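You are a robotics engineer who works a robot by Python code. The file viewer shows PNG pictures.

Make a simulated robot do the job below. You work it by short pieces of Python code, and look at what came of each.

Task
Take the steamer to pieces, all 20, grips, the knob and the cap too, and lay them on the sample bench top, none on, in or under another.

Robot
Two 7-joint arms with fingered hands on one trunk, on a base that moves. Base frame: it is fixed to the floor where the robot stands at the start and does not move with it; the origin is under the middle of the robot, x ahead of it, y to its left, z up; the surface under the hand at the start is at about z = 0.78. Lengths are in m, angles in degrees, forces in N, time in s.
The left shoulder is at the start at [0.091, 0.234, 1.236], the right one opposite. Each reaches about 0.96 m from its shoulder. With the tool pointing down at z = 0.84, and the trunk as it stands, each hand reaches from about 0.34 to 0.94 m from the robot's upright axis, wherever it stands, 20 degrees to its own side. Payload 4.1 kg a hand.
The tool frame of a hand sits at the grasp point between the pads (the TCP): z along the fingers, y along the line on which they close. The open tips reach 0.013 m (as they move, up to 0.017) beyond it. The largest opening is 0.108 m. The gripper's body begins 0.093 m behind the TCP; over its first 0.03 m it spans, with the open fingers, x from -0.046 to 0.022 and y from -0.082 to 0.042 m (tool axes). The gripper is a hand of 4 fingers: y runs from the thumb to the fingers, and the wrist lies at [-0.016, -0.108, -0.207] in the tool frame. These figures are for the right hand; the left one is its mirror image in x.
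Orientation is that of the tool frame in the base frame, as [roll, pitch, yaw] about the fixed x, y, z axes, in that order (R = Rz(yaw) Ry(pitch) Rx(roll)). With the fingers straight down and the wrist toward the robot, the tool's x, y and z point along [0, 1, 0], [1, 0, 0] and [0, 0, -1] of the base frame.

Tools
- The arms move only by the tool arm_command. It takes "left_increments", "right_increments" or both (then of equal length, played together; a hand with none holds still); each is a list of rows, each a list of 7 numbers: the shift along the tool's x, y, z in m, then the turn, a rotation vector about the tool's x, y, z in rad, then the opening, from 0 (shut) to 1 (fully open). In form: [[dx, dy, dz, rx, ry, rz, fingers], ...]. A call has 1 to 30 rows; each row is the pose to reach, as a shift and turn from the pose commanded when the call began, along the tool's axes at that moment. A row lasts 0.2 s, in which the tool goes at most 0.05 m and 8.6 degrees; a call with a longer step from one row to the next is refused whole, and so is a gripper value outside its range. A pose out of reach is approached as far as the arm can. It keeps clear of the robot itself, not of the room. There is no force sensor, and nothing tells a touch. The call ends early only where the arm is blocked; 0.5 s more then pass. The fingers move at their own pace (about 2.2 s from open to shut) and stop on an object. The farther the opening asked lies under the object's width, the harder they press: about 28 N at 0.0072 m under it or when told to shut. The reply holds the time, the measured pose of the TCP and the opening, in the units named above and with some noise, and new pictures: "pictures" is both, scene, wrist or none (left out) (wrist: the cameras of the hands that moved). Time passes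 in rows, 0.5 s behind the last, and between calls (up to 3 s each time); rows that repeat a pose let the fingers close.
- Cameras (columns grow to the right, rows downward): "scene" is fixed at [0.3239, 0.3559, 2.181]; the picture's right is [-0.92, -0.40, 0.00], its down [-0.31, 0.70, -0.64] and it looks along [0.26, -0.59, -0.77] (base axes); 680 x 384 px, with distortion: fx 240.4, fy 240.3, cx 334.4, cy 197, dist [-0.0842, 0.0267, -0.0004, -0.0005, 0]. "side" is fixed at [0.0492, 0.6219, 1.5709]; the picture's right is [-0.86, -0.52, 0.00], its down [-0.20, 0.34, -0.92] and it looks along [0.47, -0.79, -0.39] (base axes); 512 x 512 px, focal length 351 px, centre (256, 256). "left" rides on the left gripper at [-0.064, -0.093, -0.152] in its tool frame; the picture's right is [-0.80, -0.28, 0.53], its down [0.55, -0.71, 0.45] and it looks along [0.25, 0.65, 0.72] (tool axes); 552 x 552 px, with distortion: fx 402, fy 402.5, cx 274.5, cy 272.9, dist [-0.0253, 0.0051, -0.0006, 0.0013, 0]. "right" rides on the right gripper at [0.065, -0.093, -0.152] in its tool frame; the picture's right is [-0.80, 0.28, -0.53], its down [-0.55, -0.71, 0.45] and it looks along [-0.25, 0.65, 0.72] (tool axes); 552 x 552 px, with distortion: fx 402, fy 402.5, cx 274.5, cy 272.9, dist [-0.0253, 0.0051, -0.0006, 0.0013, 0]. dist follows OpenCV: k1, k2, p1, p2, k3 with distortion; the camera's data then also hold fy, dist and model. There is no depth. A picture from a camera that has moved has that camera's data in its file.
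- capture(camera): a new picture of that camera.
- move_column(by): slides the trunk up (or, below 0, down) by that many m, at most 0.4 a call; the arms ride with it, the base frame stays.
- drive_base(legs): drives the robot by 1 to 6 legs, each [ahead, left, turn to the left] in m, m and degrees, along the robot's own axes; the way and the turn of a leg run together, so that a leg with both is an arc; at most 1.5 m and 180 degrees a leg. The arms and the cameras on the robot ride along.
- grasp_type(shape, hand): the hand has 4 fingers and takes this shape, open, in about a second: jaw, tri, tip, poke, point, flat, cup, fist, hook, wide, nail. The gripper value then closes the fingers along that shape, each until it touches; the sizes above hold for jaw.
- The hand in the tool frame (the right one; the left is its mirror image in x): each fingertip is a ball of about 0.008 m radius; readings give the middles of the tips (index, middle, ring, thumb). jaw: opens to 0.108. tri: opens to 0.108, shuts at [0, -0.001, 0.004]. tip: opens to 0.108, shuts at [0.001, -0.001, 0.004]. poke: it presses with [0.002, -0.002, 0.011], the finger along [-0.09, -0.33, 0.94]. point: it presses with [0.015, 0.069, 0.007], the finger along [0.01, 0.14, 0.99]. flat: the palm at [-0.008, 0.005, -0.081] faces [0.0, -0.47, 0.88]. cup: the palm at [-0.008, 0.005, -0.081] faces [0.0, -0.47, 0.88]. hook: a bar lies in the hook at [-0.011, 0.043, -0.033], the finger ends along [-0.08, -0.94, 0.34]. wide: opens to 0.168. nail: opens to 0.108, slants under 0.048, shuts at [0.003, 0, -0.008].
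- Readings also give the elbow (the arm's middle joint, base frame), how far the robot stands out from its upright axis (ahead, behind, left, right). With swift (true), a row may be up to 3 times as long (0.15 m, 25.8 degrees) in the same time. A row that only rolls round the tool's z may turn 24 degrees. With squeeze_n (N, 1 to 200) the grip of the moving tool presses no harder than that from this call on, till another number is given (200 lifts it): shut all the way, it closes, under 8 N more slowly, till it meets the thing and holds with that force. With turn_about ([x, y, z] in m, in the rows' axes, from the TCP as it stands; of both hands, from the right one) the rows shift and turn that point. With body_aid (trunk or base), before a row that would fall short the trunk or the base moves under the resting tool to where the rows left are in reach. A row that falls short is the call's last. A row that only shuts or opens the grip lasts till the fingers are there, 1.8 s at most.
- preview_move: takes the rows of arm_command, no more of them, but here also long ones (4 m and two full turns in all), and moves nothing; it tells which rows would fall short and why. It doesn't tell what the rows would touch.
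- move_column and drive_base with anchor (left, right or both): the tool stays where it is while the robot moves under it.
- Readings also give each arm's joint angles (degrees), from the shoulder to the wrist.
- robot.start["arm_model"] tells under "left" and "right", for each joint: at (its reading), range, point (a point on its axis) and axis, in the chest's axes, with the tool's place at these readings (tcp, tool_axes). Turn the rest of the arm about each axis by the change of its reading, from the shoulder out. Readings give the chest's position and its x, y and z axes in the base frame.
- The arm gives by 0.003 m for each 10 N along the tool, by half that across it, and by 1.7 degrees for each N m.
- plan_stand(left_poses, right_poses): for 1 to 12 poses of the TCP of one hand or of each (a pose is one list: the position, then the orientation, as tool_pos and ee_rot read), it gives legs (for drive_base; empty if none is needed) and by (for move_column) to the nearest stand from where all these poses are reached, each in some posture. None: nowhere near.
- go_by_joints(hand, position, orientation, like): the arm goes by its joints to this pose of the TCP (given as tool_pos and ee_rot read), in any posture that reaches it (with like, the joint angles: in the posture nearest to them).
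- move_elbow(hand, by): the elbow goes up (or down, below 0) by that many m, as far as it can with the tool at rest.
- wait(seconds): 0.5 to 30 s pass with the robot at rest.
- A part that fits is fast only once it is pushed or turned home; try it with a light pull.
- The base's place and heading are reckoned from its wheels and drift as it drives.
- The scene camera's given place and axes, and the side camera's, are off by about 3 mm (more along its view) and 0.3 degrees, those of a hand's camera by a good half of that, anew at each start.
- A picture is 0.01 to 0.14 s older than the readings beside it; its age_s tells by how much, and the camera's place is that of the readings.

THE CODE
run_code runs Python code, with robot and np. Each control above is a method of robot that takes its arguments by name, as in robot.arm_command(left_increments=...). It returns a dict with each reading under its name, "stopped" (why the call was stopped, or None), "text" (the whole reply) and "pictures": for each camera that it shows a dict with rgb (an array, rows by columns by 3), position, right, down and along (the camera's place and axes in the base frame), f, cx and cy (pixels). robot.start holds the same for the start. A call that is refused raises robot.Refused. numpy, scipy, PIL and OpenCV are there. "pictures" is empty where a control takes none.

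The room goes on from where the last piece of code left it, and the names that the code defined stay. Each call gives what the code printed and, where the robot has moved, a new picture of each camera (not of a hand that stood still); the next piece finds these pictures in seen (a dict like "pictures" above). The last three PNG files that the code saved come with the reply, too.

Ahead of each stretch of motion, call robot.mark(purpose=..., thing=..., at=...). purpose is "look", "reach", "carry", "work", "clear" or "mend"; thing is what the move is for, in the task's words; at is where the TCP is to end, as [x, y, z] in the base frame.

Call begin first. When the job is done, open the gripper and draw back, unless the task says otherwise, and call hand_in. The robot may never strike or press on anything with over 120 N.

Request:
begin()

```text
The code runs in /workdir/runs/start0.
t: 0.0
left_tool_pos: [0.6162, 0.0697, 1.2186]
left_ee_rot: [-179.9, -0.1, 90.0]
left_width: 0.1074
left_shape: jaw
left_fingertips: [[-0.0089, 0.0618, 0.0042], [0.01, 0.0619, 0.0038], [0.0281, 0.0624, -0.0001], [0.0071, -0.0606, 0.0022]]
left_joint angles: [80.0, 39.8, -41.3, 118.1, 61.3, -114.3, 77.7]
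left_elbow: [0.4497, 0.3685, 1.2366]
right_tool_pos: [0.3918, -0.4042, 1.2408]
right_ee_rot: [-179.9, -0.2, 90.1]
right_width: 0.1076
right_shape: jaw
right_fingertips: [[0.0093, 0.0607, 0.0035], [-0.0105, 0.0615, 0.004], [-0.0278, 0.0618, 0.0005], [-0.0073, -0.0615, 0.0016]]
right_joint angles: [-2.2, 94.0, 46.5, 119.2, -83.4, 94.6, -148.3]
right_elbow: [0.0886, -0.6202, 1.2655]
trunk travel left (down, up): [-0.725, 0.215]
robot x, y, heading: [-0.0007, -0.0016, 0.1]
stands out: [0.697, 0.289, 0.442, 0.694]
chest position: [0.0047, -0.0017, 1.2175]
chest axes: [[1.0, 0.0, -0.0032], [0.0, 1.0, 0.0015], [0.0032, -0.0015, 1.0]]
at 0 s; pictures: scene, right, left, side
```

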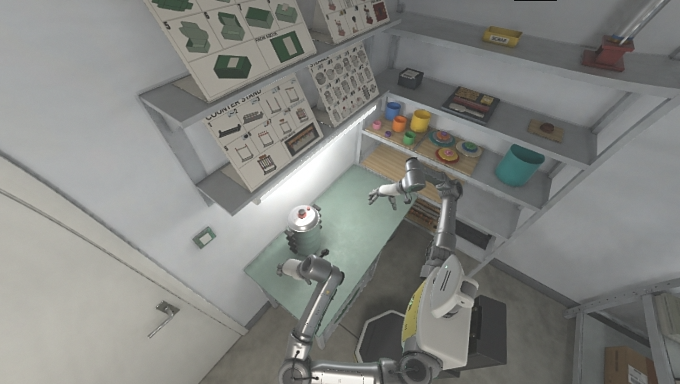

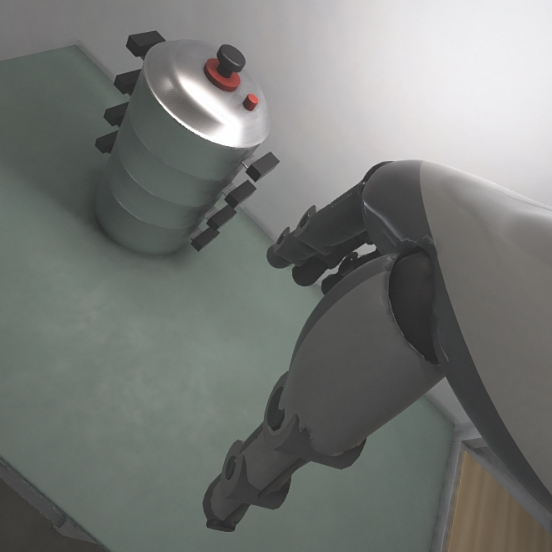

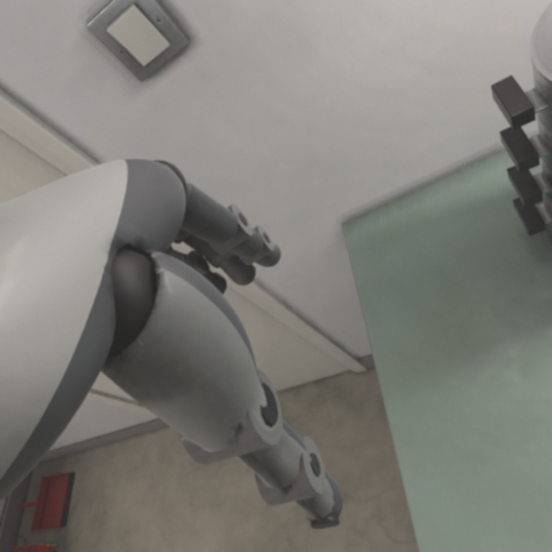

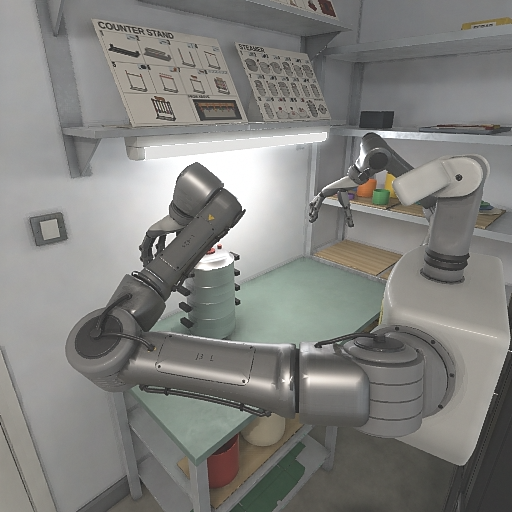

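```python
from PIL import Image
import cv2, json
S=robot.start
print(S.keys())
for k,v in S['pictures'].items():
    print(k,{a:(b if a!='rgb' else b.shape) for a,b in v.items()})
print(json.dumps(S['arm_model'],default=lambda o:np.asarray(o).tolist()))
def crop(p,box,sc,name):
    im=Image.fromarray(p['rgb'] if isinstance(p,dict) else p).crop(box)
    im=im.resize((int(im.width*sc),int(im.height*sc)),Image.BICUBIC); im.save(name)
crop(S['pictures']['side'],(225,30,340,130),9,'a.png')
crop(S['pictures']['right'],(70,10,310,270),4,'b.png')
crop(S['pictures']['scene'],(230,140,440,350),5,'c.png')
```

```text
dict_keys(['stopped', 'text', 't', 'left_tool_pos', 'left_ee_rot', 'left_width', 'left_shape', 'left_fingertips', 'left_joint angles', 'left_elbow', 'right_tool_pos', 'right_ee_rot', 'right_width', 'right_shape', 'right_fingertips', 'right_joint angles', 'right_elbow', 'trunk travel left (down, up)', 'robot x, y, heading', 'stands out', 'chest position', 'chest axes', 'pictures', 'arm_model'])
scene {'position': array([0.3239, 0.3559, 2.181 ]), 'right': array([-0.9167, -0.3997,  0.    ]), 'down': array([-0.3068,  0.7038, -0.6407]), 'along': array([ 0.2561, -0.5873, -0.7678]), 'f': 240.4, 'cx': 334.4, 'cy': 197.0, 'fy': 240.3, 'dist': array([-0.0842,  0.0267, -0.0004, -0.0005,  0.    ]), 'model': 'radial', 'age_s': 0.03, 'rgb': (384, 680, 3)}
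right {'position': array([ 0.2995, -0.339 ,  1.3915]), 'right': array([ 0.2844, -0.7988,  0.5302]), 'down': array([-0.7063, -0.5485, -0.4475]), 'along': array([ 0.6483, -0.2472, -0.7202]), 'f': 402.0, 'cx': 274.5, 'cy': 272.9, 'fy': 402.5, 'dist': array([-0.0253,  0.0051, -0.0006,  0.0013,  0.    ]), 'model': 'radial', 'age_s': 0.044, 'rgb': (552, 552, 3)}
left {'position': array([0.5229, 0.0059, 1.369 ]), 'right': array([-0.2834, -0.7969, -0.5336]), 'down': array([-0.7062,  0.5498, -0.4461]), 'along': array([ 0.6489,  0.2504, -0.7185]), 'f': 402.0, 'cx': 274.5, 'cy': 272.9, 'fy': 402.5, 'dist': array([-0.0253,  0.0051, -0.0006,  0.0013,  0.    ]), 'model': 'radial', 'age_s': 0.027, 'rgb': (552, 552, 3)}
side {'position': array([0.0492, 0.6219, 1.5709]), 'right': array([-0.8571, -0.5152,  0.    ]), 'down': array([-0.2015,  0.3351, -0.9204]), 'along': array([ 0.4742, -0.7888, -0.391 ]), 'f': 350.8, 'cx': 256.0, 'cy': 256.0, 'age_s': 0.032, 'rgb': (512, 512, 3)}
{"left": {"at": [80.04, 39.77, -41.3, 118.09, 61.3, -114.31, 77.67], "range": [[-66.0, 170.0], [-23.0, 147.0], [-147.0, 147.0], [2.0, 144.0], [-164.0, 164.0], [-115.0, 115.0], [-172.0, 172.0]], "point": [[0.066, 0.1675, 0.0003], [0.0874, 0.2358, 0.0174], [0.1919, 0.2833, 0.0132], [0.4476, 0.3694, 0.0187], [0.4685, 0.2753, 0.0722], [0.4978, 0.0897, 0.2111], [0.5312, 0.0896, 0.1674]], "axis": [[0.001, -0.9558, -0.2941], [0.1698, -0.2897, 0.9419], [-0.9096, -0.4139, 0.0367], [0.1728, -0.4571, -0.8725], [0.0948, 0.8894, -0.4472], [-0.7769, -0.2147, -0.5919], [-0.6063, 0.0016, 0.7953]], "slides": [false, false, false, false, false, false, false], "tcp": [0.6072, 0.073, 0.0048], "tool_axes": [[-0.0001, 1.0, -0.002], [1.0, 0.0001, 0.0056], [0.0056, -0.002, -1.0]]}, "right": {"at": [-2.17, 94.05, 46.49, 119.16, -83.35, 94.55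, -148.35], "range": [[-66.0, 170.0], [-23.0, 147.0], [-147.0, 147.0], [2.0, 144.0], [-164.0, 164.0], [-115.0, 115.0], [-172.0, 172.0]], "point": [[0.066, -0.1638, 0.0008], [0.0652, -0.2374, 0.0009], [0.0642, -0.352, 0.0092], [0.0843, -0.6179, 0.0506], [0.1612, -0.5892, 0.1243], [0.2745, -0.416, 0.2328], [0.3079, -0.4161, 0.1891]], "axis": [[-0.001, -0.9549, 0.2969], [-0.9994, 0.0113, 0.0329], [-0.0089, -0.9974, 0.0722], [-0.7017, 0.0576, 0.7102], [0.6264, 0.5248, 0.5764], [-0.4184, 0.8502, -0.3194], [0.6059, -0.0007, -0.7956]], "slides": [false, false, false, false, false, false, false], "tcp": [0.3838, -0.4, 0.0264], "tool_axes": [[-0.0011, 1.0, -0.0017], [1.0, 0.0011, 0.0051], [0.0051, -0.0017, -1.0]]}}
at 0 s; pictures: a.png, b.png, c.png
```

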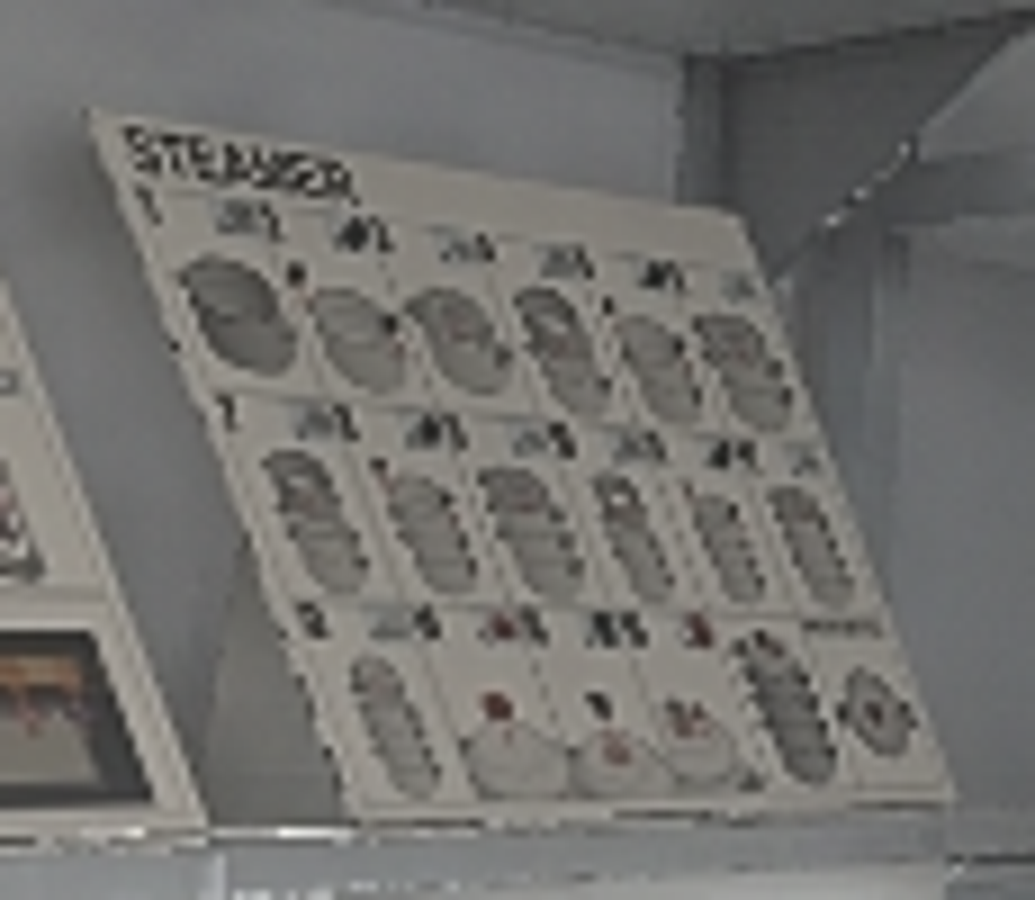

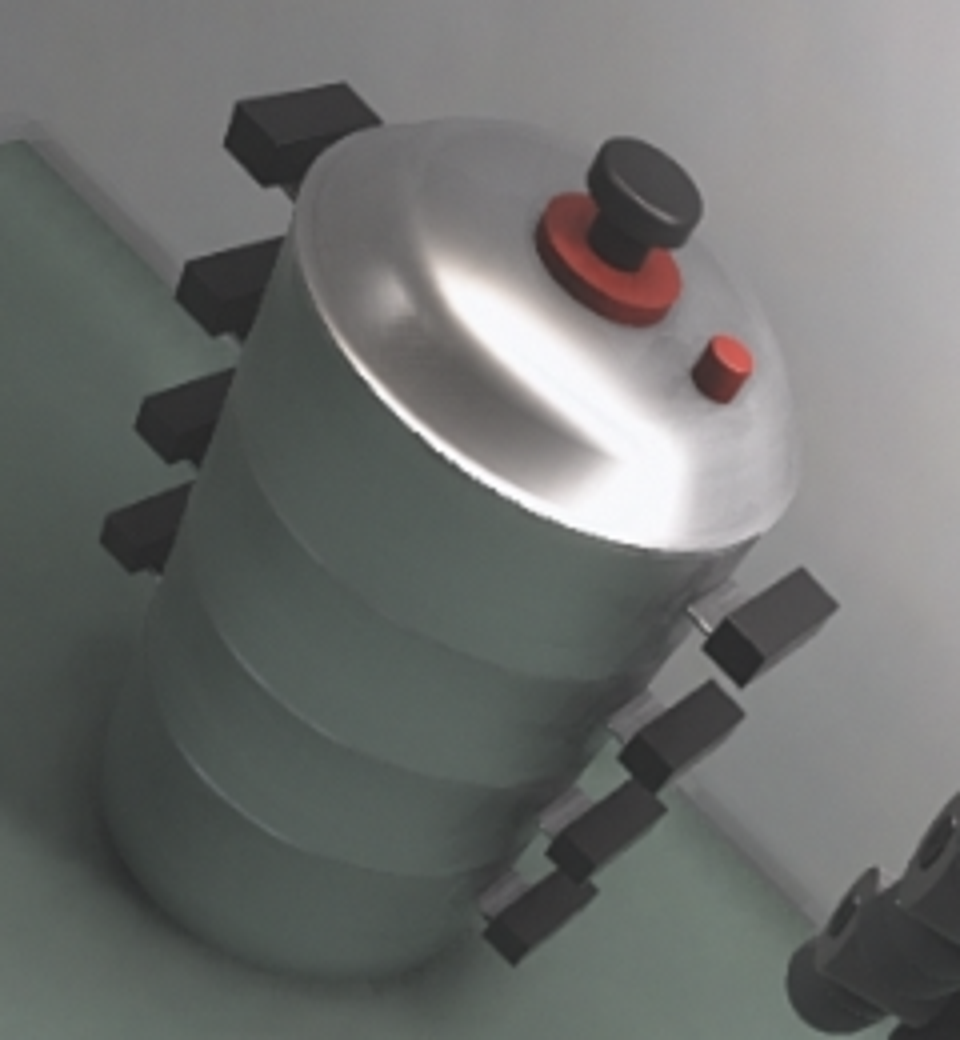

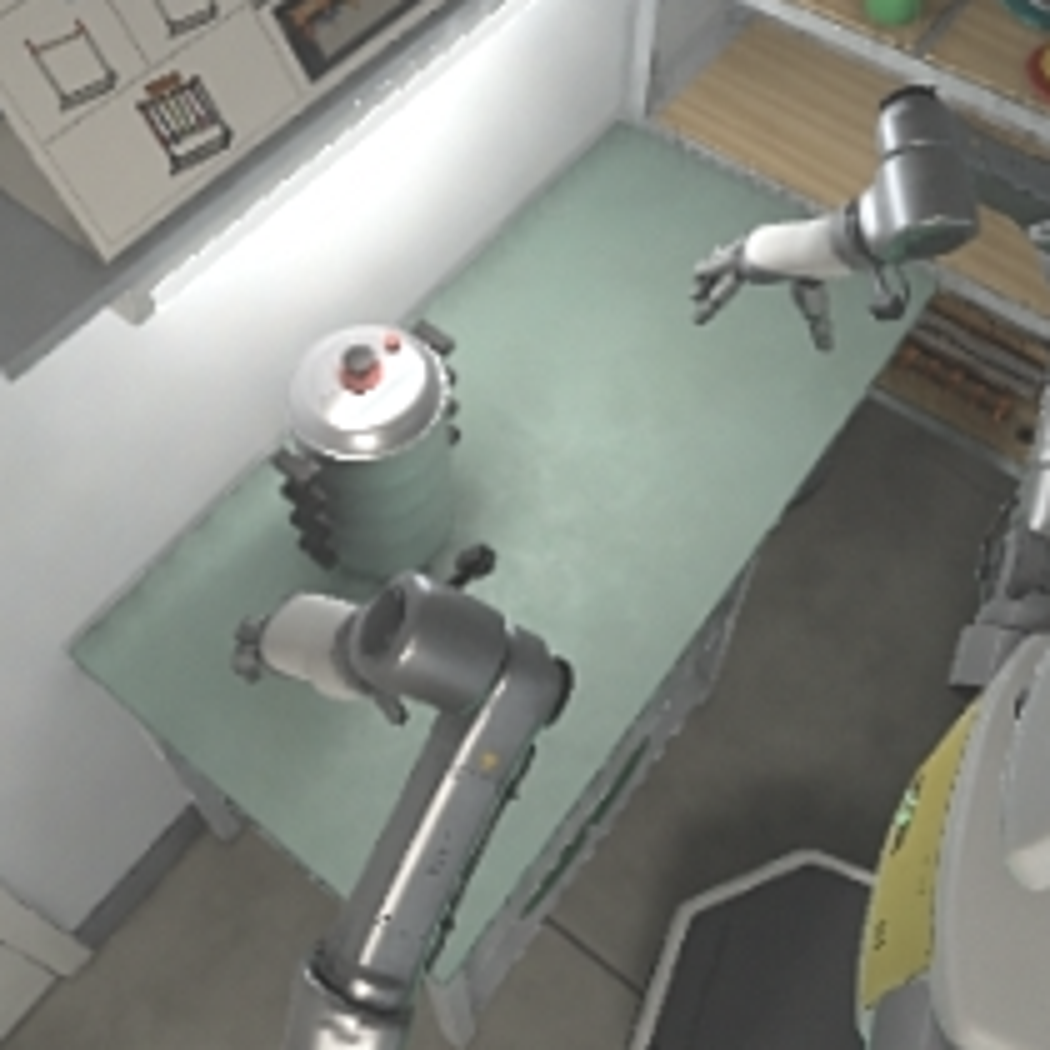

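```python
def avg(cam,n=8):
    ims=[];p=None
    for i in range(n):
        r=robot.capture(camera=cam); p=r['pictures'][cam]; ims.append(p['rgb'].astype(float))
    q=dict(p); q['rgb']=np.clip(np.mean(ims,0)+.5,0,255).astype(np.uint8); return q
P0={c:avg(c,10) for c in ['scene','side','left','right']}
def enh(p,box,sc,name,gamma=1.0,lo=None,hi=None):
    a=(p['rgb'] if isinstance(p,dict) else p)[box[1]:box[3],box[0]:box[2]].astype(np.float32)
    a=cv2.resize(a,None,fx=sc,fy=sc,interpolation=cv2.INTER_CUBIC)
    l=np.percentile(a,0.3) if lo is None else lo; h=np.percentile(a,99.7) if hi is None else hi
    a=np.clip((a-l)/(h-l),0,1)**gamma*255
    Image.fromarray(a.astype(np.uint8)).save(name)
enh(P0['side'],(228,35,338,128),10,'a.png')
enh(P0['scene'],(300,35,385,135),10,'b.png')
enh(P0['left'],(460,50,552,260),5,'c.png',0.7)
```

```text
at 0 s; pictures: a.png, b.png, c.png
```

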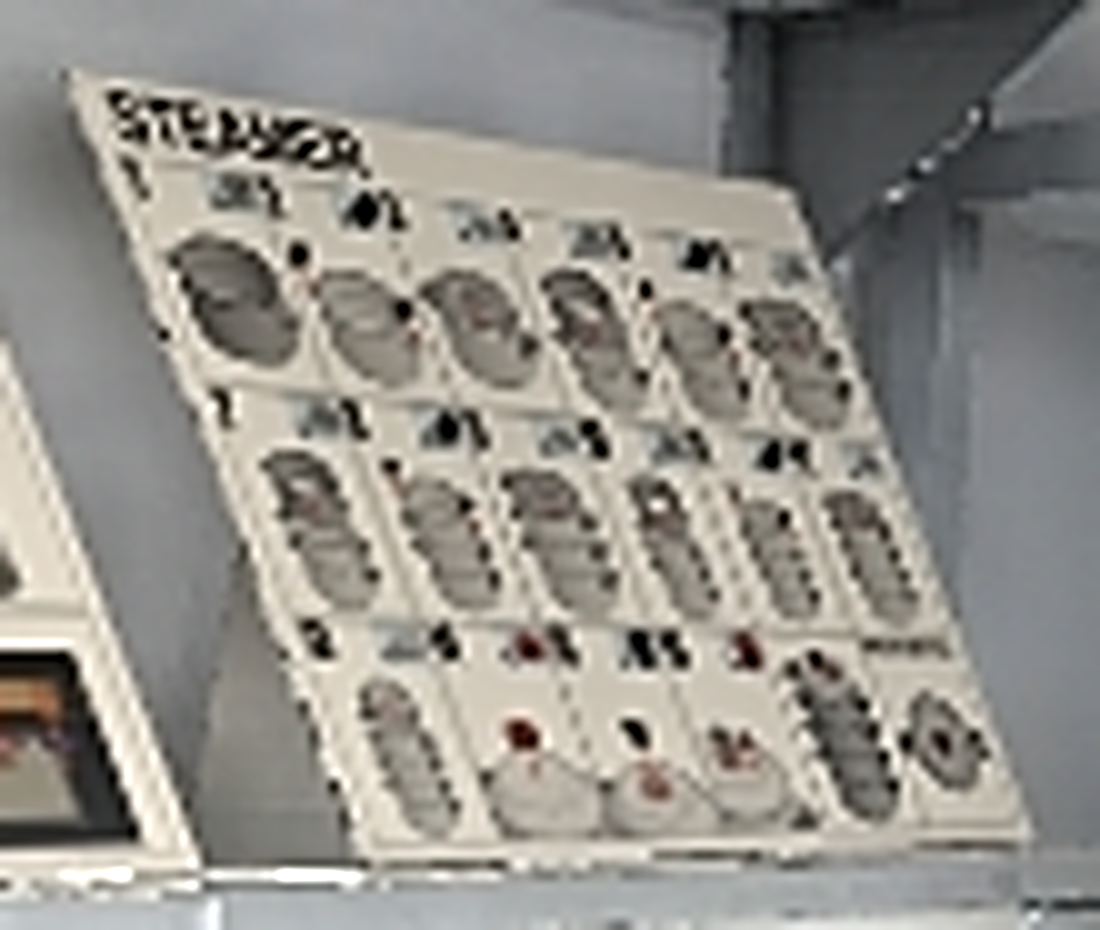

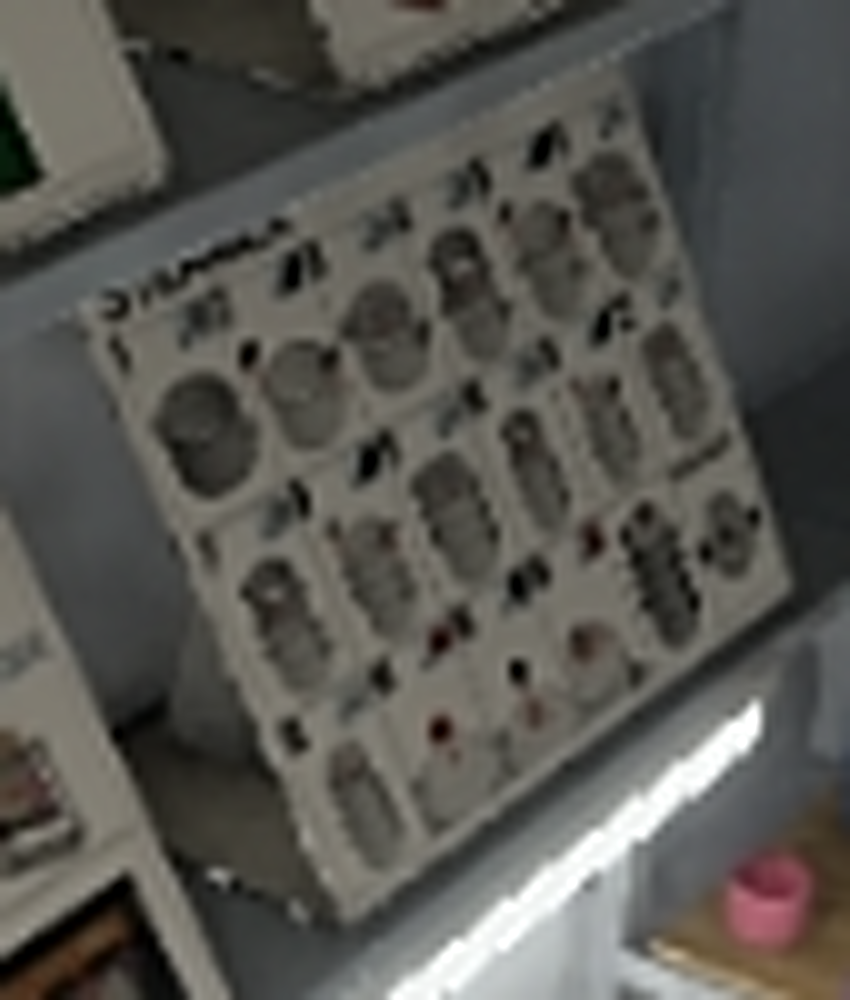

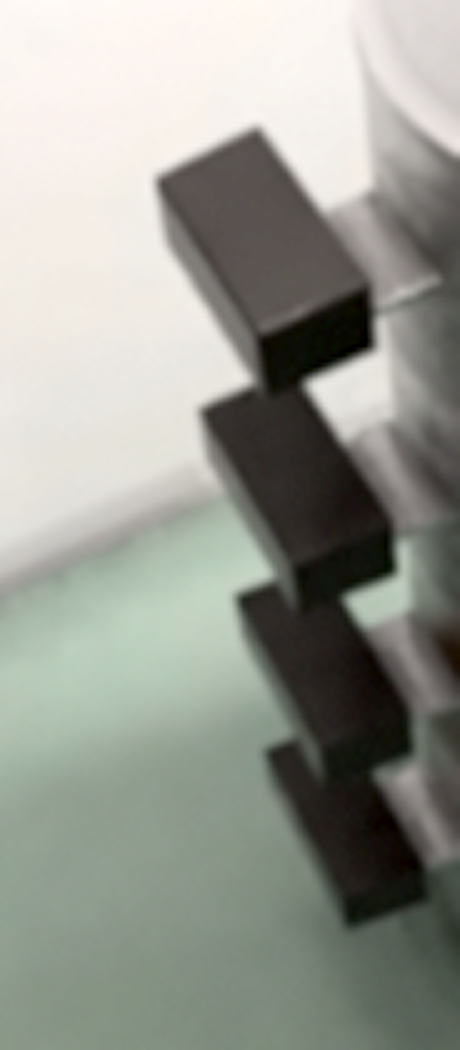

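```python
from scipy.spatial.transform import Rotation as Rot
from scipy.optimize import least_squares
np.set_printoptions(precision=4,suppress=True,linewidth=160)
def Kd(p):
    K=np.array([[p['f'],0,p['cx']],[0,p.get('fy',p['f']),p['cy']],[0,0,1.]])
    d=np.array(p.get('dist',[0,0,0,0,0]),float); return K,d
def Rc(p): return np.array([p['right'],p['down'],p['along']],float)
def ray(p,uv):
    K,d=Kd(p)
    n=cv2.undistortPointsIter(np.array([[uv]],float),K,d,None,None,(cv2.TERM_CRITERIA_COUNT|cv2.TERM_CRITERIA_EPS,50,1e-9))[0,0]
    v=Rc(p).T@np.array([n[0],n[1],1.]); return np.array(p['position'],float),v/np.linalg.norm(v)
def proj(p,X):
    X=np.atleast_2d(np.array(X,float)); K,d=Kd(p)
    Xc=(X-np.array(p['position']))@Rc(p).T
    uv,_=cv2.projectPoints(Xc,np.zeros(3),np.zeros(3),K,d); return uv[:,0]
def onz(p,uv,z):
    o,v=ray(p,uv); return o+v*(z-o[2])/v[2]
def tri(*obs):
    A=np.zeros((3,3));b=np.zeros(3);R=[]
    for p,uv in obs:
        o,v=ray(p,uv);M=np.eye(3)-np.outer(v,v);A+=M;b+=M@o;R.append((o,M))
    X=np.linalg.solve(A,b); return X,[round(float(np.linalg.norm(M@(X-o))),4) for o,M in R]
def zoom(p,box,sc,name,gamma=1.0,lo=None,hi=None,pts=None,lines=None,step=10):
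    a=p['rgb'][box[1]:box[3],box[0]:box[2]].astype(np.float32)
    a=cv2.resize(a,None,fx=sc,fy=sc,interpolation=cv2.INTER_CUBIC)
    l=np.percentile(a,0.3) if lo is None else lo; h=np.percentile(a,99.7) if hi is None else hi
    a=np.ascontiguousarray((np.clip((a-l)/(h-l),0,1)**gamma*255).astype(np.uint8))
    T=lambda uv:(int(round(((uv[0]-box[0]+.5)*sc-.5))),int(round(((uv[1]-box[1]+.5)*sc-.5))))
    for u in range((box[0]//step+1)*step,box[2],step):
        x=T((u,0))[0]; cv2.line(a,(x,0),(x,8),(255,255,0),1); cv2.putText(a,str(u),(x-12,20),0,.38,(255,255,0),1)
    for v in range((box[1]//step+1)*step,box[3],step):
        y=T((0,v))[1]; cv2.line(a,(0,y),(8,y),(255,255,0),1); cv2.putText(a,str(v),(10,y+4),0,.38,(255,255,0),1)
    if pts is not None:
        for uv in proj(p,pts): cv2.circle(a,T(uv),3,(0,255,255),1)
    if lines is not None:
        for L in lines:
            q=np.array([T(uv) for uv in proj(p,L)],np.int32); cv2.polylines(a,[q],False,(0,255,255),1,cv2.LINE_AA)
    Image.fromarray(a).save(name)
def uvz(box,sc,x,y): return ((x+.5)/sc-.5+box[0],(y+.5)/sc-.5+box[1])
zoom(P0['right'],(85,20,295,265),5,'a.png',0.7,step=20)
zoom(P0['scene'],(275,195,335,265),14,'b.png',0.8)
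zoom(P0['side'],(165,235,255,350),9,'c.png',0.8)
```

```text
at 0 s; pictures: a.png, b.png, c.png
```

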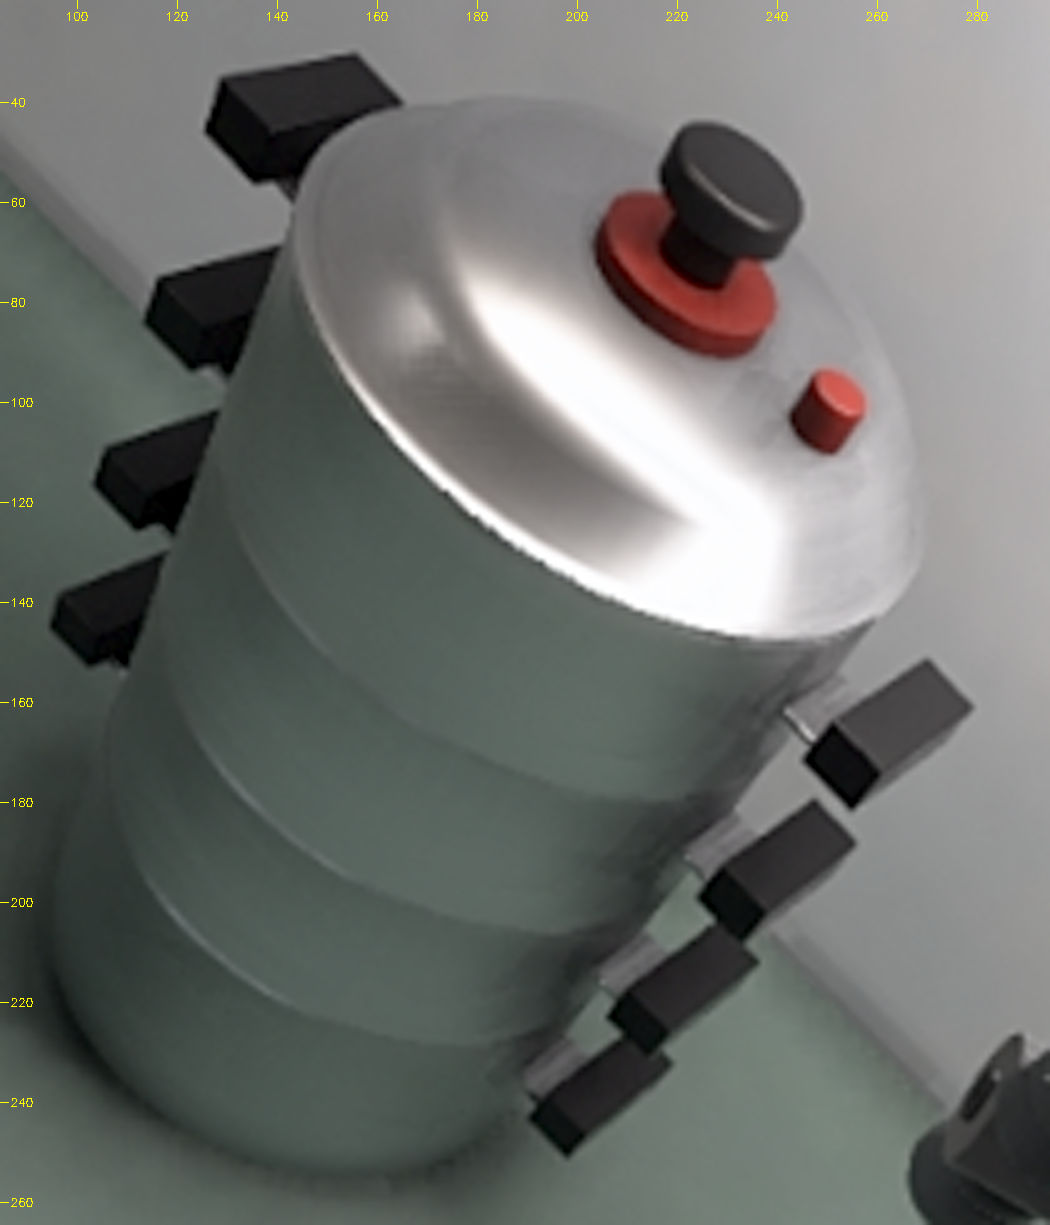

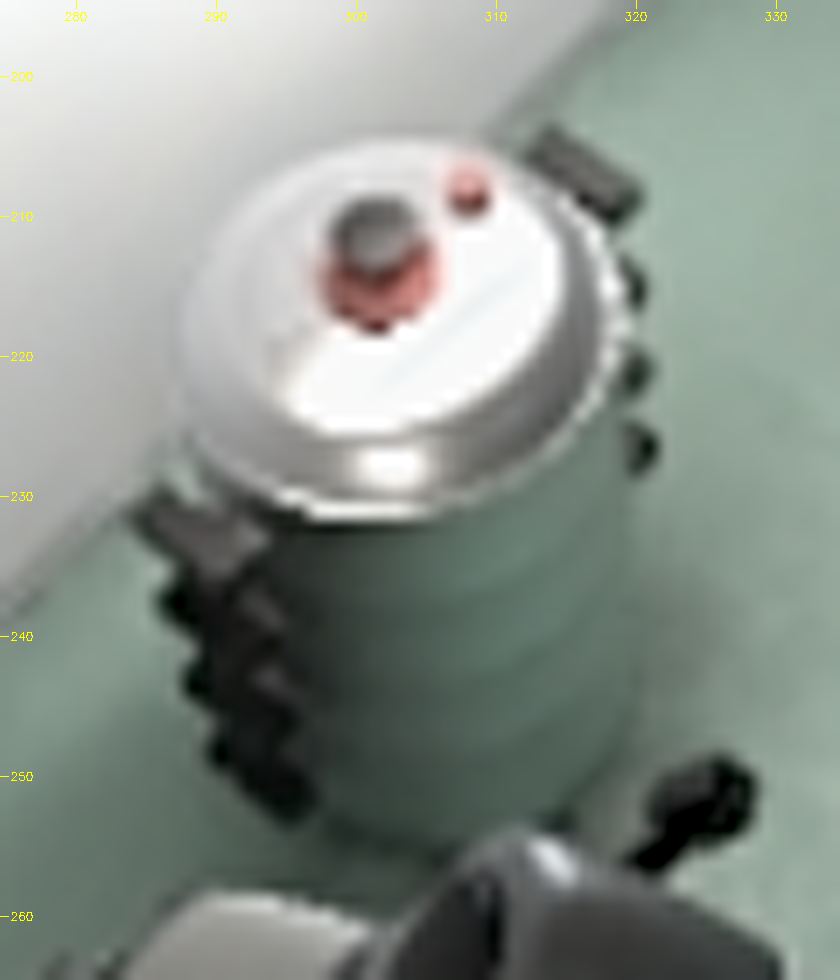

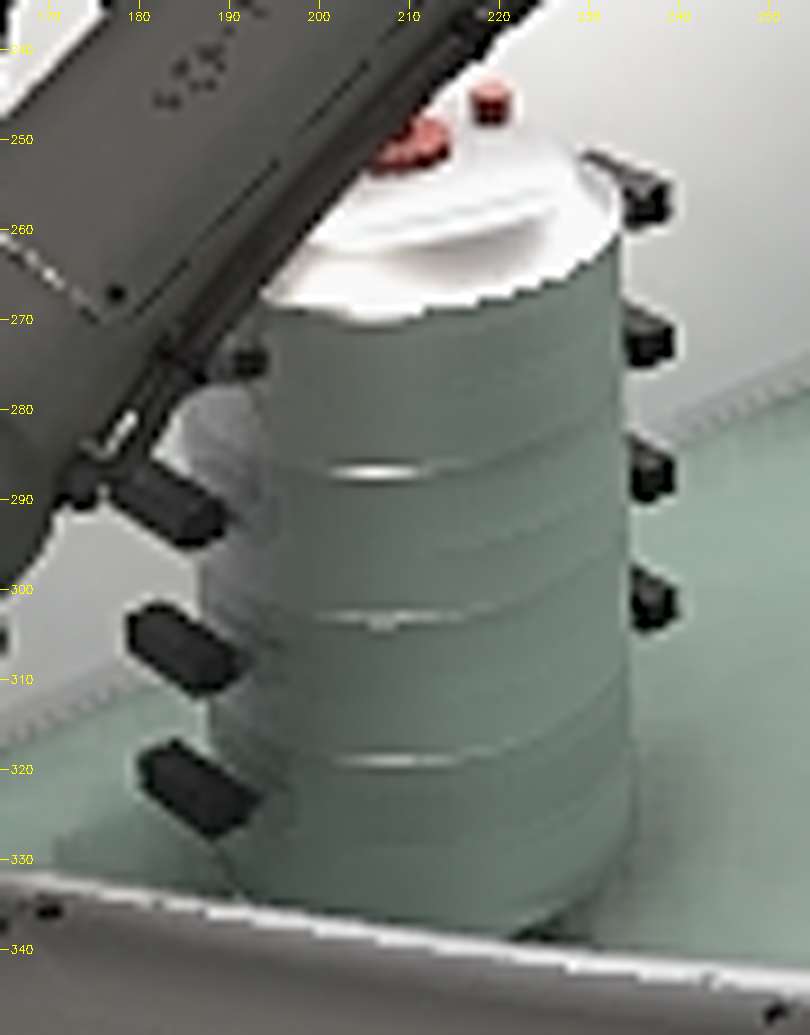

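```python
bR=(85,20,295,265);bS=(275,195,335,265);bD=(165,235,255,350);bL=(460,50,552,260)
R_=lambda x,y:(P0['right'],uvz(bR,5,x,y)); S_=lambda x,y:(P0['scene'],uvz(bS,14,x,y)); D_=lambda x,y:(P0['side'],uvz(bD,9,x,y)); L_=lambda x,y:(P0['left'],uvz(bL,5,x,y))
print('knob top',tri(R_(738,176),S_(375,228)))
print('cap top',tri(R_(836,392),S_(468,180),D_(490,90)))
# left top grip corners
print('L far outer',tri(R_(357,52),L_(158,180)))
print('L near outer',tri(R_(220,78),L_(258,336)))
print('L near inner',tri(R_(270,133),L_(368,287)))
print('L near outer bot',tri(R_(206,127),L_(268,392)))
print('L near inner bot',tri(R_(254,183),L_(374,345)))
print('L2 near outer',tri(R_(157,279),L_(295,570)))
print('L3 near outer',tri(R_(104,448),L_(322,745)))
print('L4 near outer',tri(R_(58,594),L_(345,893)))
print('R top centre',tri(R_(902,714),S_(583,170)))
for n,uv in dict(farleft=(244.5,270.5),farright=(354,164),nearright=(418,197),nearleft=(318,336)).items():
    print(n,onz(P0['scene'],uv,0.78))
print(tri((P0['right'],(77,45)),(P0['left'],(342,222)),(P0['scene'],(244.5,270.5))))
print(onz(P0['right'],(77,45),.78),onz(P0['left'],(342,222),.78),onz(P0['right'],(461,442),.78),onz(P0['side'],(305,257),.78),onz(P0['side'],(196,459),.78))
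```

```text
knob top (array([ 0.7936, -0.2764,  1.1347]), [0.0066, 0.0066])
cap top (array([ 0.7786, -0.3253,  1.1131]), [0.0066, 0.0078, 0.0032])
L far outer (array([ 0.8385, -0.1625,  1.0634]), [0.0003, 0.0003])
L near outer (array([ 0.7909, -0.1492,  1.0628]), [0.001, 0.001])
L near inner (array([ 0.7866, -0.1667,  1.0619]), [0.001, 0.001])
L near outer bot (array([ 0.791 , -0.1495,  1.0483]), [0.001, 0.001])
L near inner bot (array([ 0.7869, -0.167 ,  1.0468]), [0.0014, 0.0014])
L2 near outer (array([ 0.7905, -0.1492,  0.9985]), [0.0008, 0.0008])
L3 near outer (array([ 0.7907, -0.1495,  0.9356]), [0.0017, 0.0017])
L4 near outer (array([ 0.7904, -0.1496,  0.8723]), [0.0021, 0.0021])
R top centre (array([ 0.7636, -0.3858,  1.058 ]), [0.0058, 0.0058])
farleft [1.0619 0.0437 0.78  ]
farright [ 0.7844 -1.1217  0.78  ]
nearright [ 0.2033 -0.9719  0.78  ]
nearleft [0.4919 0.1842 0.78  ]
(array([1.0559, 0.045 , 0.7889]), [0.0023, 0.0028, 0.0015])
[1.0653 0.0523 0.78  ] [1.0641 0.0427 0.78  ] [ 0.7444 -1.1269  0.78  ] [ 0.7603 -1.1057  0.78  ] [0.4809 0.188  0.78  ]
at 0 s; pictures: none, as the robot has not moved
```

```python
def circ(c,r,z,n=90):
    t=np.linspace(0,2*np.pi,n); return np.c_[c[0]+r*np.cos(t),c[1]+r*np.sin(t),np.full(n,z)]
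def fitcirc(p,uvs,z):
    X=np.array([onz(p,uv,z) for uv in uvs])[:,:2]
    f=lambda q:np.linalg.norm(X-q[:2],axis=1)-q[2]
    s=least_squares(f,[*X.mean(0),.05]); return s.x,np.abs(s.fun).max()
for n,(x,y) in dict(nearin=(836,722),nearout=(880,769),farin=(928,659),farout=(973,706)).items(): print(n,onz(*R_(x,y),1.0625))
rim=[R_(*q)[1] for q in [(294,240),(305,300),(345,385),(420,472),(520,548),(620,603),(720,635),(800,638),(880,612),(922,560),(305,170),(350,122)]]
for z in (1.07,1.075,1.08): print(z,fitcirc(P0['right'],rim,z))
s3=[R_(*q)[1] for q in [(222,490),(260,580),(330,660),(420,730),(520,778),(620,799),(690,796)]]
for z in (1.0,1.01,1.02): print(z,fitcirc(P0['right'],s3,z))
s1=[R_(*q)[1] for q in [(108,780),(125,850),(180,922),(270,992),(370,1032),(450,1045),(520,1035)]]
for z in (.875,.885,.895): print(z,fitcirc(P0['right'],s1,z))
kt=[R_(*q)[1] for q in [(676,145),(703,123),(760,145),(802,205),(775,232),(720,210),(690,180)]]
for z in (1.125,1.135): print(z,fitcirc(P0['right'],kt,z))
zoom(P0['side'],(50,100,350,200),4,'a.png',1,step=20)
zoom(P0['scene'],(180,90,400,230),5,'b.png',1,step=20)
```

```text
nearin [ 0.7303 -0.3669  1.0625]
nearout [ 0.7257 -0.3829  1.0625]
farin [ 0.7779 -0.3795  1.0625]
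farout [ 0.7733 -0.3968  1.0625]
1.07 (array([ 0.7915, -0.272 ,  0.0919]), np.float64(0.0009060604612532858))
1.075 (array([ 0.7839, -0.273 ,  0.0904]), np.float64(0.0008919693187042776))
1.08 (array([ 0.7762, -0.274 ,  0.089 ]), np.float64(0.0008778781766789201))
1.0 (array([ 0.7924, -0.2709,  0.0907]), np.float64(0.0004752657006751315))
1.01 (array([ 0.7798, -0.2727,  0.0884]), np.float64(0.00046312609136600624))
1.02 (array([ 0.7672, -0.2744,  0.086 ]), np.float64(0.00045098648205446623))
0.875 (array([ 0.7879, -0.2707,  0.0898]), np.float64(0.0011044240172040642))
0.885 (array([ 0.7785, -0.2721,  0.088 ]), np.float64(0.0010830411715119503))
0.895 (array([ 0.769 , -0.2734,  0.0863]), np.float64(0.0010616583251684686))
1.125 (array([ 0.802 , -0.271 ,  0.0184]), np.float64(0.0010195468958848972))
1.135 (array([ 0.7831, -0.2736,  0.0177]), np.float64(0.0009812899696162725))
at 0 s; pictures: a.png, b.png
```

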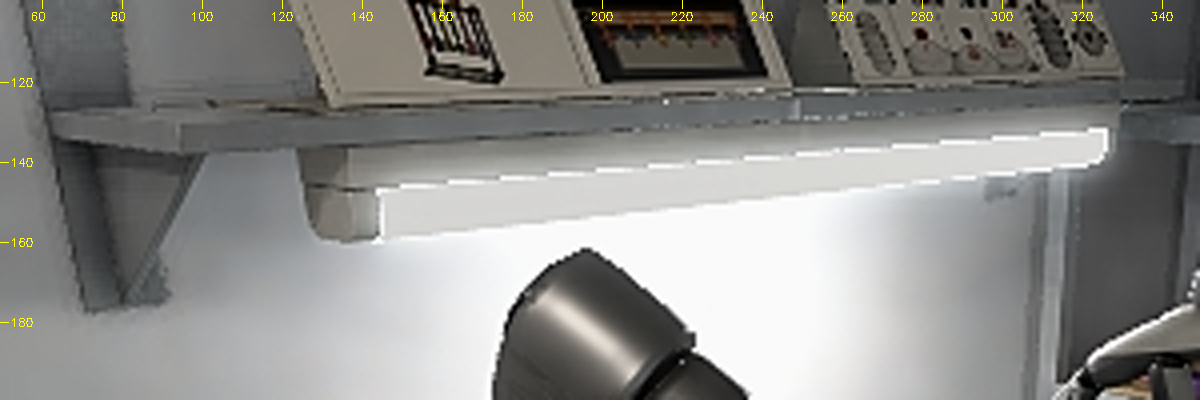

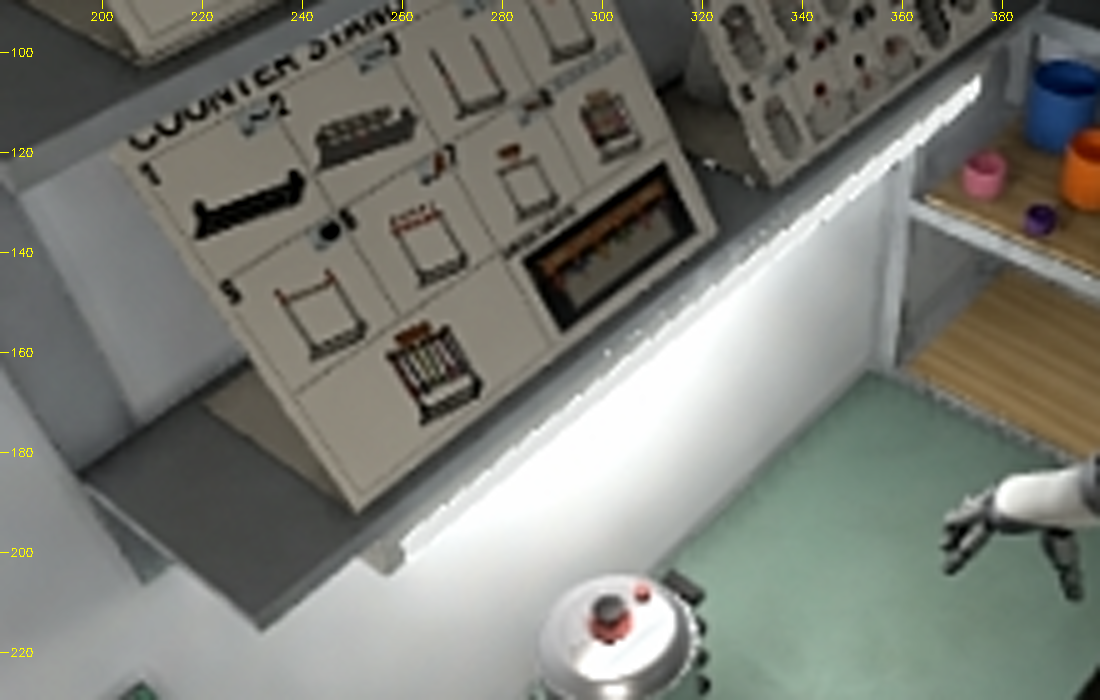

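```python
sd=lambda x,y:(P0['side'],uvz((50,100),4,x,y)); sc_=lambda x,y:(P0['scene'],uvz((180,90),5,x,y))
U=np.array([0.242,0.970,0]);W=np.array([0.970,-0.242,0]);C0=np.array([0.485,0.186,0])
def ad(X): r=np.array(X)-C0; return np.array([-r@U,r@W,X[2]])
for n,o in dict(shelfFL=(sd(181,124),sc_(258,616)),shelfBL=(sd(52,113),sc_(76,472)),lampL=(sd(381,238),sc_(405,560)),lampR=(sd(1106,158),sc_(979,96)),sheetBL=(sd(335,108),sc_(358,512))).items():
    X,e=tri(*o); print(n,X,e,ad(X))
print(ad([.785,-.273,1.0]))
```

```text
shelfFL [0.8422 0.0561 1.5187] [0.0009, 0.0009] [0.0396 0.3779 1.5187]
shelfBL [1.0648 0.0014 1.5169] [0.0033, 0.0033] [0.0387 0.6071 1.5169]
lampL [ 0.8304 -0.0747  1.4379] [0.0026, 0.0026] [0.1693 0.3981 1.4379]
lampR [ 0.6201 -0.9274  1.4408] [0.0004, 0.0004] [1.0473 0.4005 1.4408]
sheetBL [ 0.83   -0.0489  1.5236] [0.0025, 0.0025] [0.1444 0.3915 1.5236]
[0.3726 0.4021 1.    ]
at 0 s; pictures: none, as the robot has not moved
```

```python
from scipy.spatial.transform import Slerp
Z=np.array([0,0,1.])
def Rr(r): return Rot.from_euler('xyz',r,degrees=True)
def Rdown(yaw=0,tilt=0,side=0):
    # tool y along heading `yaw`; tilt>0: fingers point outward along that heading; side: lean about tool y
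    return Rot.from_euler('z',yaw,degrees=True)*Rot.from_euler('y',-tilt,degrees=True)*Rr([180,0,90])*Rot.from_euler('y',side,degrees=True)
def meas(n=6):
    rs=[robot.capture(camera='side') for i in range(n)]
    return {h:(np.mean([r[h+'_tool_pos'] for r in rs],0),Rot.from_euler('xyz',[r[h+'_ee_rot'] for r in rs],degrees=True).mean(),np.mean([r[h+'_width'] for r in rs])) for h in('left','right')}
r=robot.capture(camera='side'); print(r.keys())
M=meas(10)
for h in M: print(h,M[h][0],M[h][1].as_euler('xyz',degrees=True),M[h][2])
CMD={h:[M[h][0].copy(),Rr([180,0,90]),1.0] for h in M}
def B(a,d,z): return C0-U*a+W*d+Z*z
def wp(p=None,R=None,g=None,v=0.045,r=0.04,w=7.5): return dict(p=p,R=R,g=g,v=v,r=r,w=w)
def dense(hand,wps,acc=0.016):
    P=[np.array(CMD[hand][0])];Rs=[CMD[hand][1]];G=[CMD[hand][2]]
    for q in wps:
        P.append(P[-1] if q['p'] is None else np.array(q['p'],float));Rs.append(Rs[-1] if q['R'] is None else q['R']);G.append(G[-1] if q['g'] is None else q['g'])
    n=len(wps);L=[max(np.linalg.norm(P[i+1]-P[i]),(Rs[i].inv()*Rs[i+1]).magnitude()*0.25,1e-4) for i in range(n)]
    S=np.r_[0,np.cumsum(L)];P=np.array(P)
    lin=lambda s:np.array([np.interp(s,S,P[:,k]) for k in range(3)]).T
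    s=np.linspace(0,S[-1],1500);X=lin(s)
    for i in range(1,n):
        rr=min(wps[i-1]['r'],L[i-1]*.5,L[i]*.5)
        if rr>1e-4:
            m=(s>S[i]-rr)&(s<S[i]+rr);t=((s[m]-S[i]+rr)/(2*rr))[:,None]
            X[m]=(1-t)**2*lin(S[i]-rr)+2*t*(1-t)*P[i]+t**2*lin(S[i]+rr)
    sl=Slerp(S,Rot.concatenate(Rs));RR=sl(np.clip(s,0,S[-1]));GG=np.interp(s,S,G)
    seg=np.clip(np.searchsorted(S,s,side='right')-1,0,n-1);ds=s[1]-s[0]
    vm=np.array([min(wps[i]['v'],L[i]*np.radians(wps[i]['w'])/max((Rs[i].inv()*Rs[i+1]).magnitude(),1e-6)) for i in range(n)])[seg]
    v=vm.copy();v[0]=min(v[0],0.003);v[-1]=min(v[-1],0.002)
    for i in range(1,len(v)): v[i]=min(v[i],np.sqrt(v[i-1]**2+2*acc*ds))
    for i in range(len(v)-2,-1,-1): v[i]=min(v[i],np.sqrt(v[i+1]**2+2*acc*ds))
    t=np.r_[0,np.cumsum(ds/((v[1:]+v[:-1])/2))]
    return t,s,X,sl,GG
def sample(D,N):
    t,s,X,sl,GG=D;tt=np.linspace(0,t[-1],N+1)[1:];ss=np.clip(np.interp(tt,t,s),0,s[-1])
    return [(np.array([np.interp(q,s,X[:,k]) for k in range(3)]),sl(min(q,sl.times[-1])),float(np.interp(q,s,GG))) for q in ss]
def torows(hand,poses):
    p0,R0,_=CMD[hand]
    return [[*map(float,R0.inv().apply(p-p0)),*map(float,(R0.inv()*R).as_rotvec()),float(np.clip(g,0,1))] for p,R,g in poses]
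def mkposes(paths,sync=True):
    D={h:dense(h,w) for h,w in paths.items()};Ns={h:max(1,int(np.ceil(D[h][0][-1]))) for h in D};N=max(Ns.values())
    out={}
    for h in D:
        ps=sample(D[h],N if sync else Ns[h]);out[h]=ps+[ps[-1]]*(N-len(ps))
    return out
LAST=[None]
def report(r,hands=('left','right')):
    for h in hands:
        p=np.array(r[h+'_tool_pos']);e=(Rr(r[h+'_ee_rot'])*CMD[h][1].inv()).as_rotvec(degrees=True)
        print(h,'t',r['t'],'pos',p,'err mm',np.round((p-CMD[h][0])*1e3,1),'deg',np.round(e,1),'w',r[h+'_width'],'q',r[h+'_joint angles'],'elb',r[h+'_elbow'])
    if r['stopped']: print('STOPPED',r['stopped'],'\n',r['text'])
def play(poses,quiet=False,**kw):
    N=len(next(iter(poses.values())));k=int(np.ceil(N/30));cuts=np.linspace(0,N,k+1).round().astype(int)
    for a,b in zip(cuts[:-1],cuts[1:]):
        r=robot.arm_command(**{h+'_increments':torows(h,ps[a:b]) for h,ps in poses.items()},**kw)
        for h,ps in poses.items(): CMD[h]=list(ps[b-1])
        LAST[0]=r
        if r['stopped']:
            report(r,poses.keys())
            for h in poses: CMD[h]=[np.array(r[h+'_tool_pos']),Rr(r[h+'_ee_rot']),CMD[h][2]]
            raise RuntimeError('stopped: '+str(r['stopped']))
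    if not quiet: report(r,poses.keys())
    return r
def go(left=None,right=None,sync=True,**kw):
    return play(mkposes({h:w for h,w in(('left',left),('right',right)) if w},sync),**kw)
def prev(left=None,right=None,full=False):
    ps=mkposes({h:w for h,w in(('left',left),('right',right)) if w});N=len(next(iter(ps.values())))
    idx=np.unique(np.linspace(0,N-1,min(N,30)).round().astype(int))
    r=robot.preview_move(**{h+'_increments':torows(h,[p[i] for i in idx]) for h,p in ps.items()})
    print(N,'rows:',r['text']); return r
def grip(g,hands,n=1,**kw):
    if isinstance(hands,str): hands=[hands]
    return play({h:[(CMD[h][0],CMD[h][1],g)]*n for h in hands},**kw)
print(Rdown(-14).as_matrix(),Rdown(0,20).as_matrix())
print(onz(*R_(836,392),1.112))
rp=prev(right=[wp([0.755,-0.319,1.17],Rdown(-14),0.45),wp([0.77,-0.322,1.105])])
print(rp.keys())
```

```text
dict_keys(['stopped', 'text', 'taken', 'pictures'])
Traceback (most recent call last):
  File "code7", line 12, in <module>
    M=meas(10)
  File "code7", line 10, in meas
    return {h:(np.mean([r[h+'_tool_pos'] for r in rs],0),Rot.from_euler('xyz',[r[h+'_ee_rot'] for r in rs],degrees=True).mean(),np.mean([r[h+'_width'] for r in rs])) for h in('left','right')}
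                        ~^^^^^^^^^^^^^^^
KeyError: 'left_tool_pos'
at 0 s; pictures: none, as the robot has not moved
```

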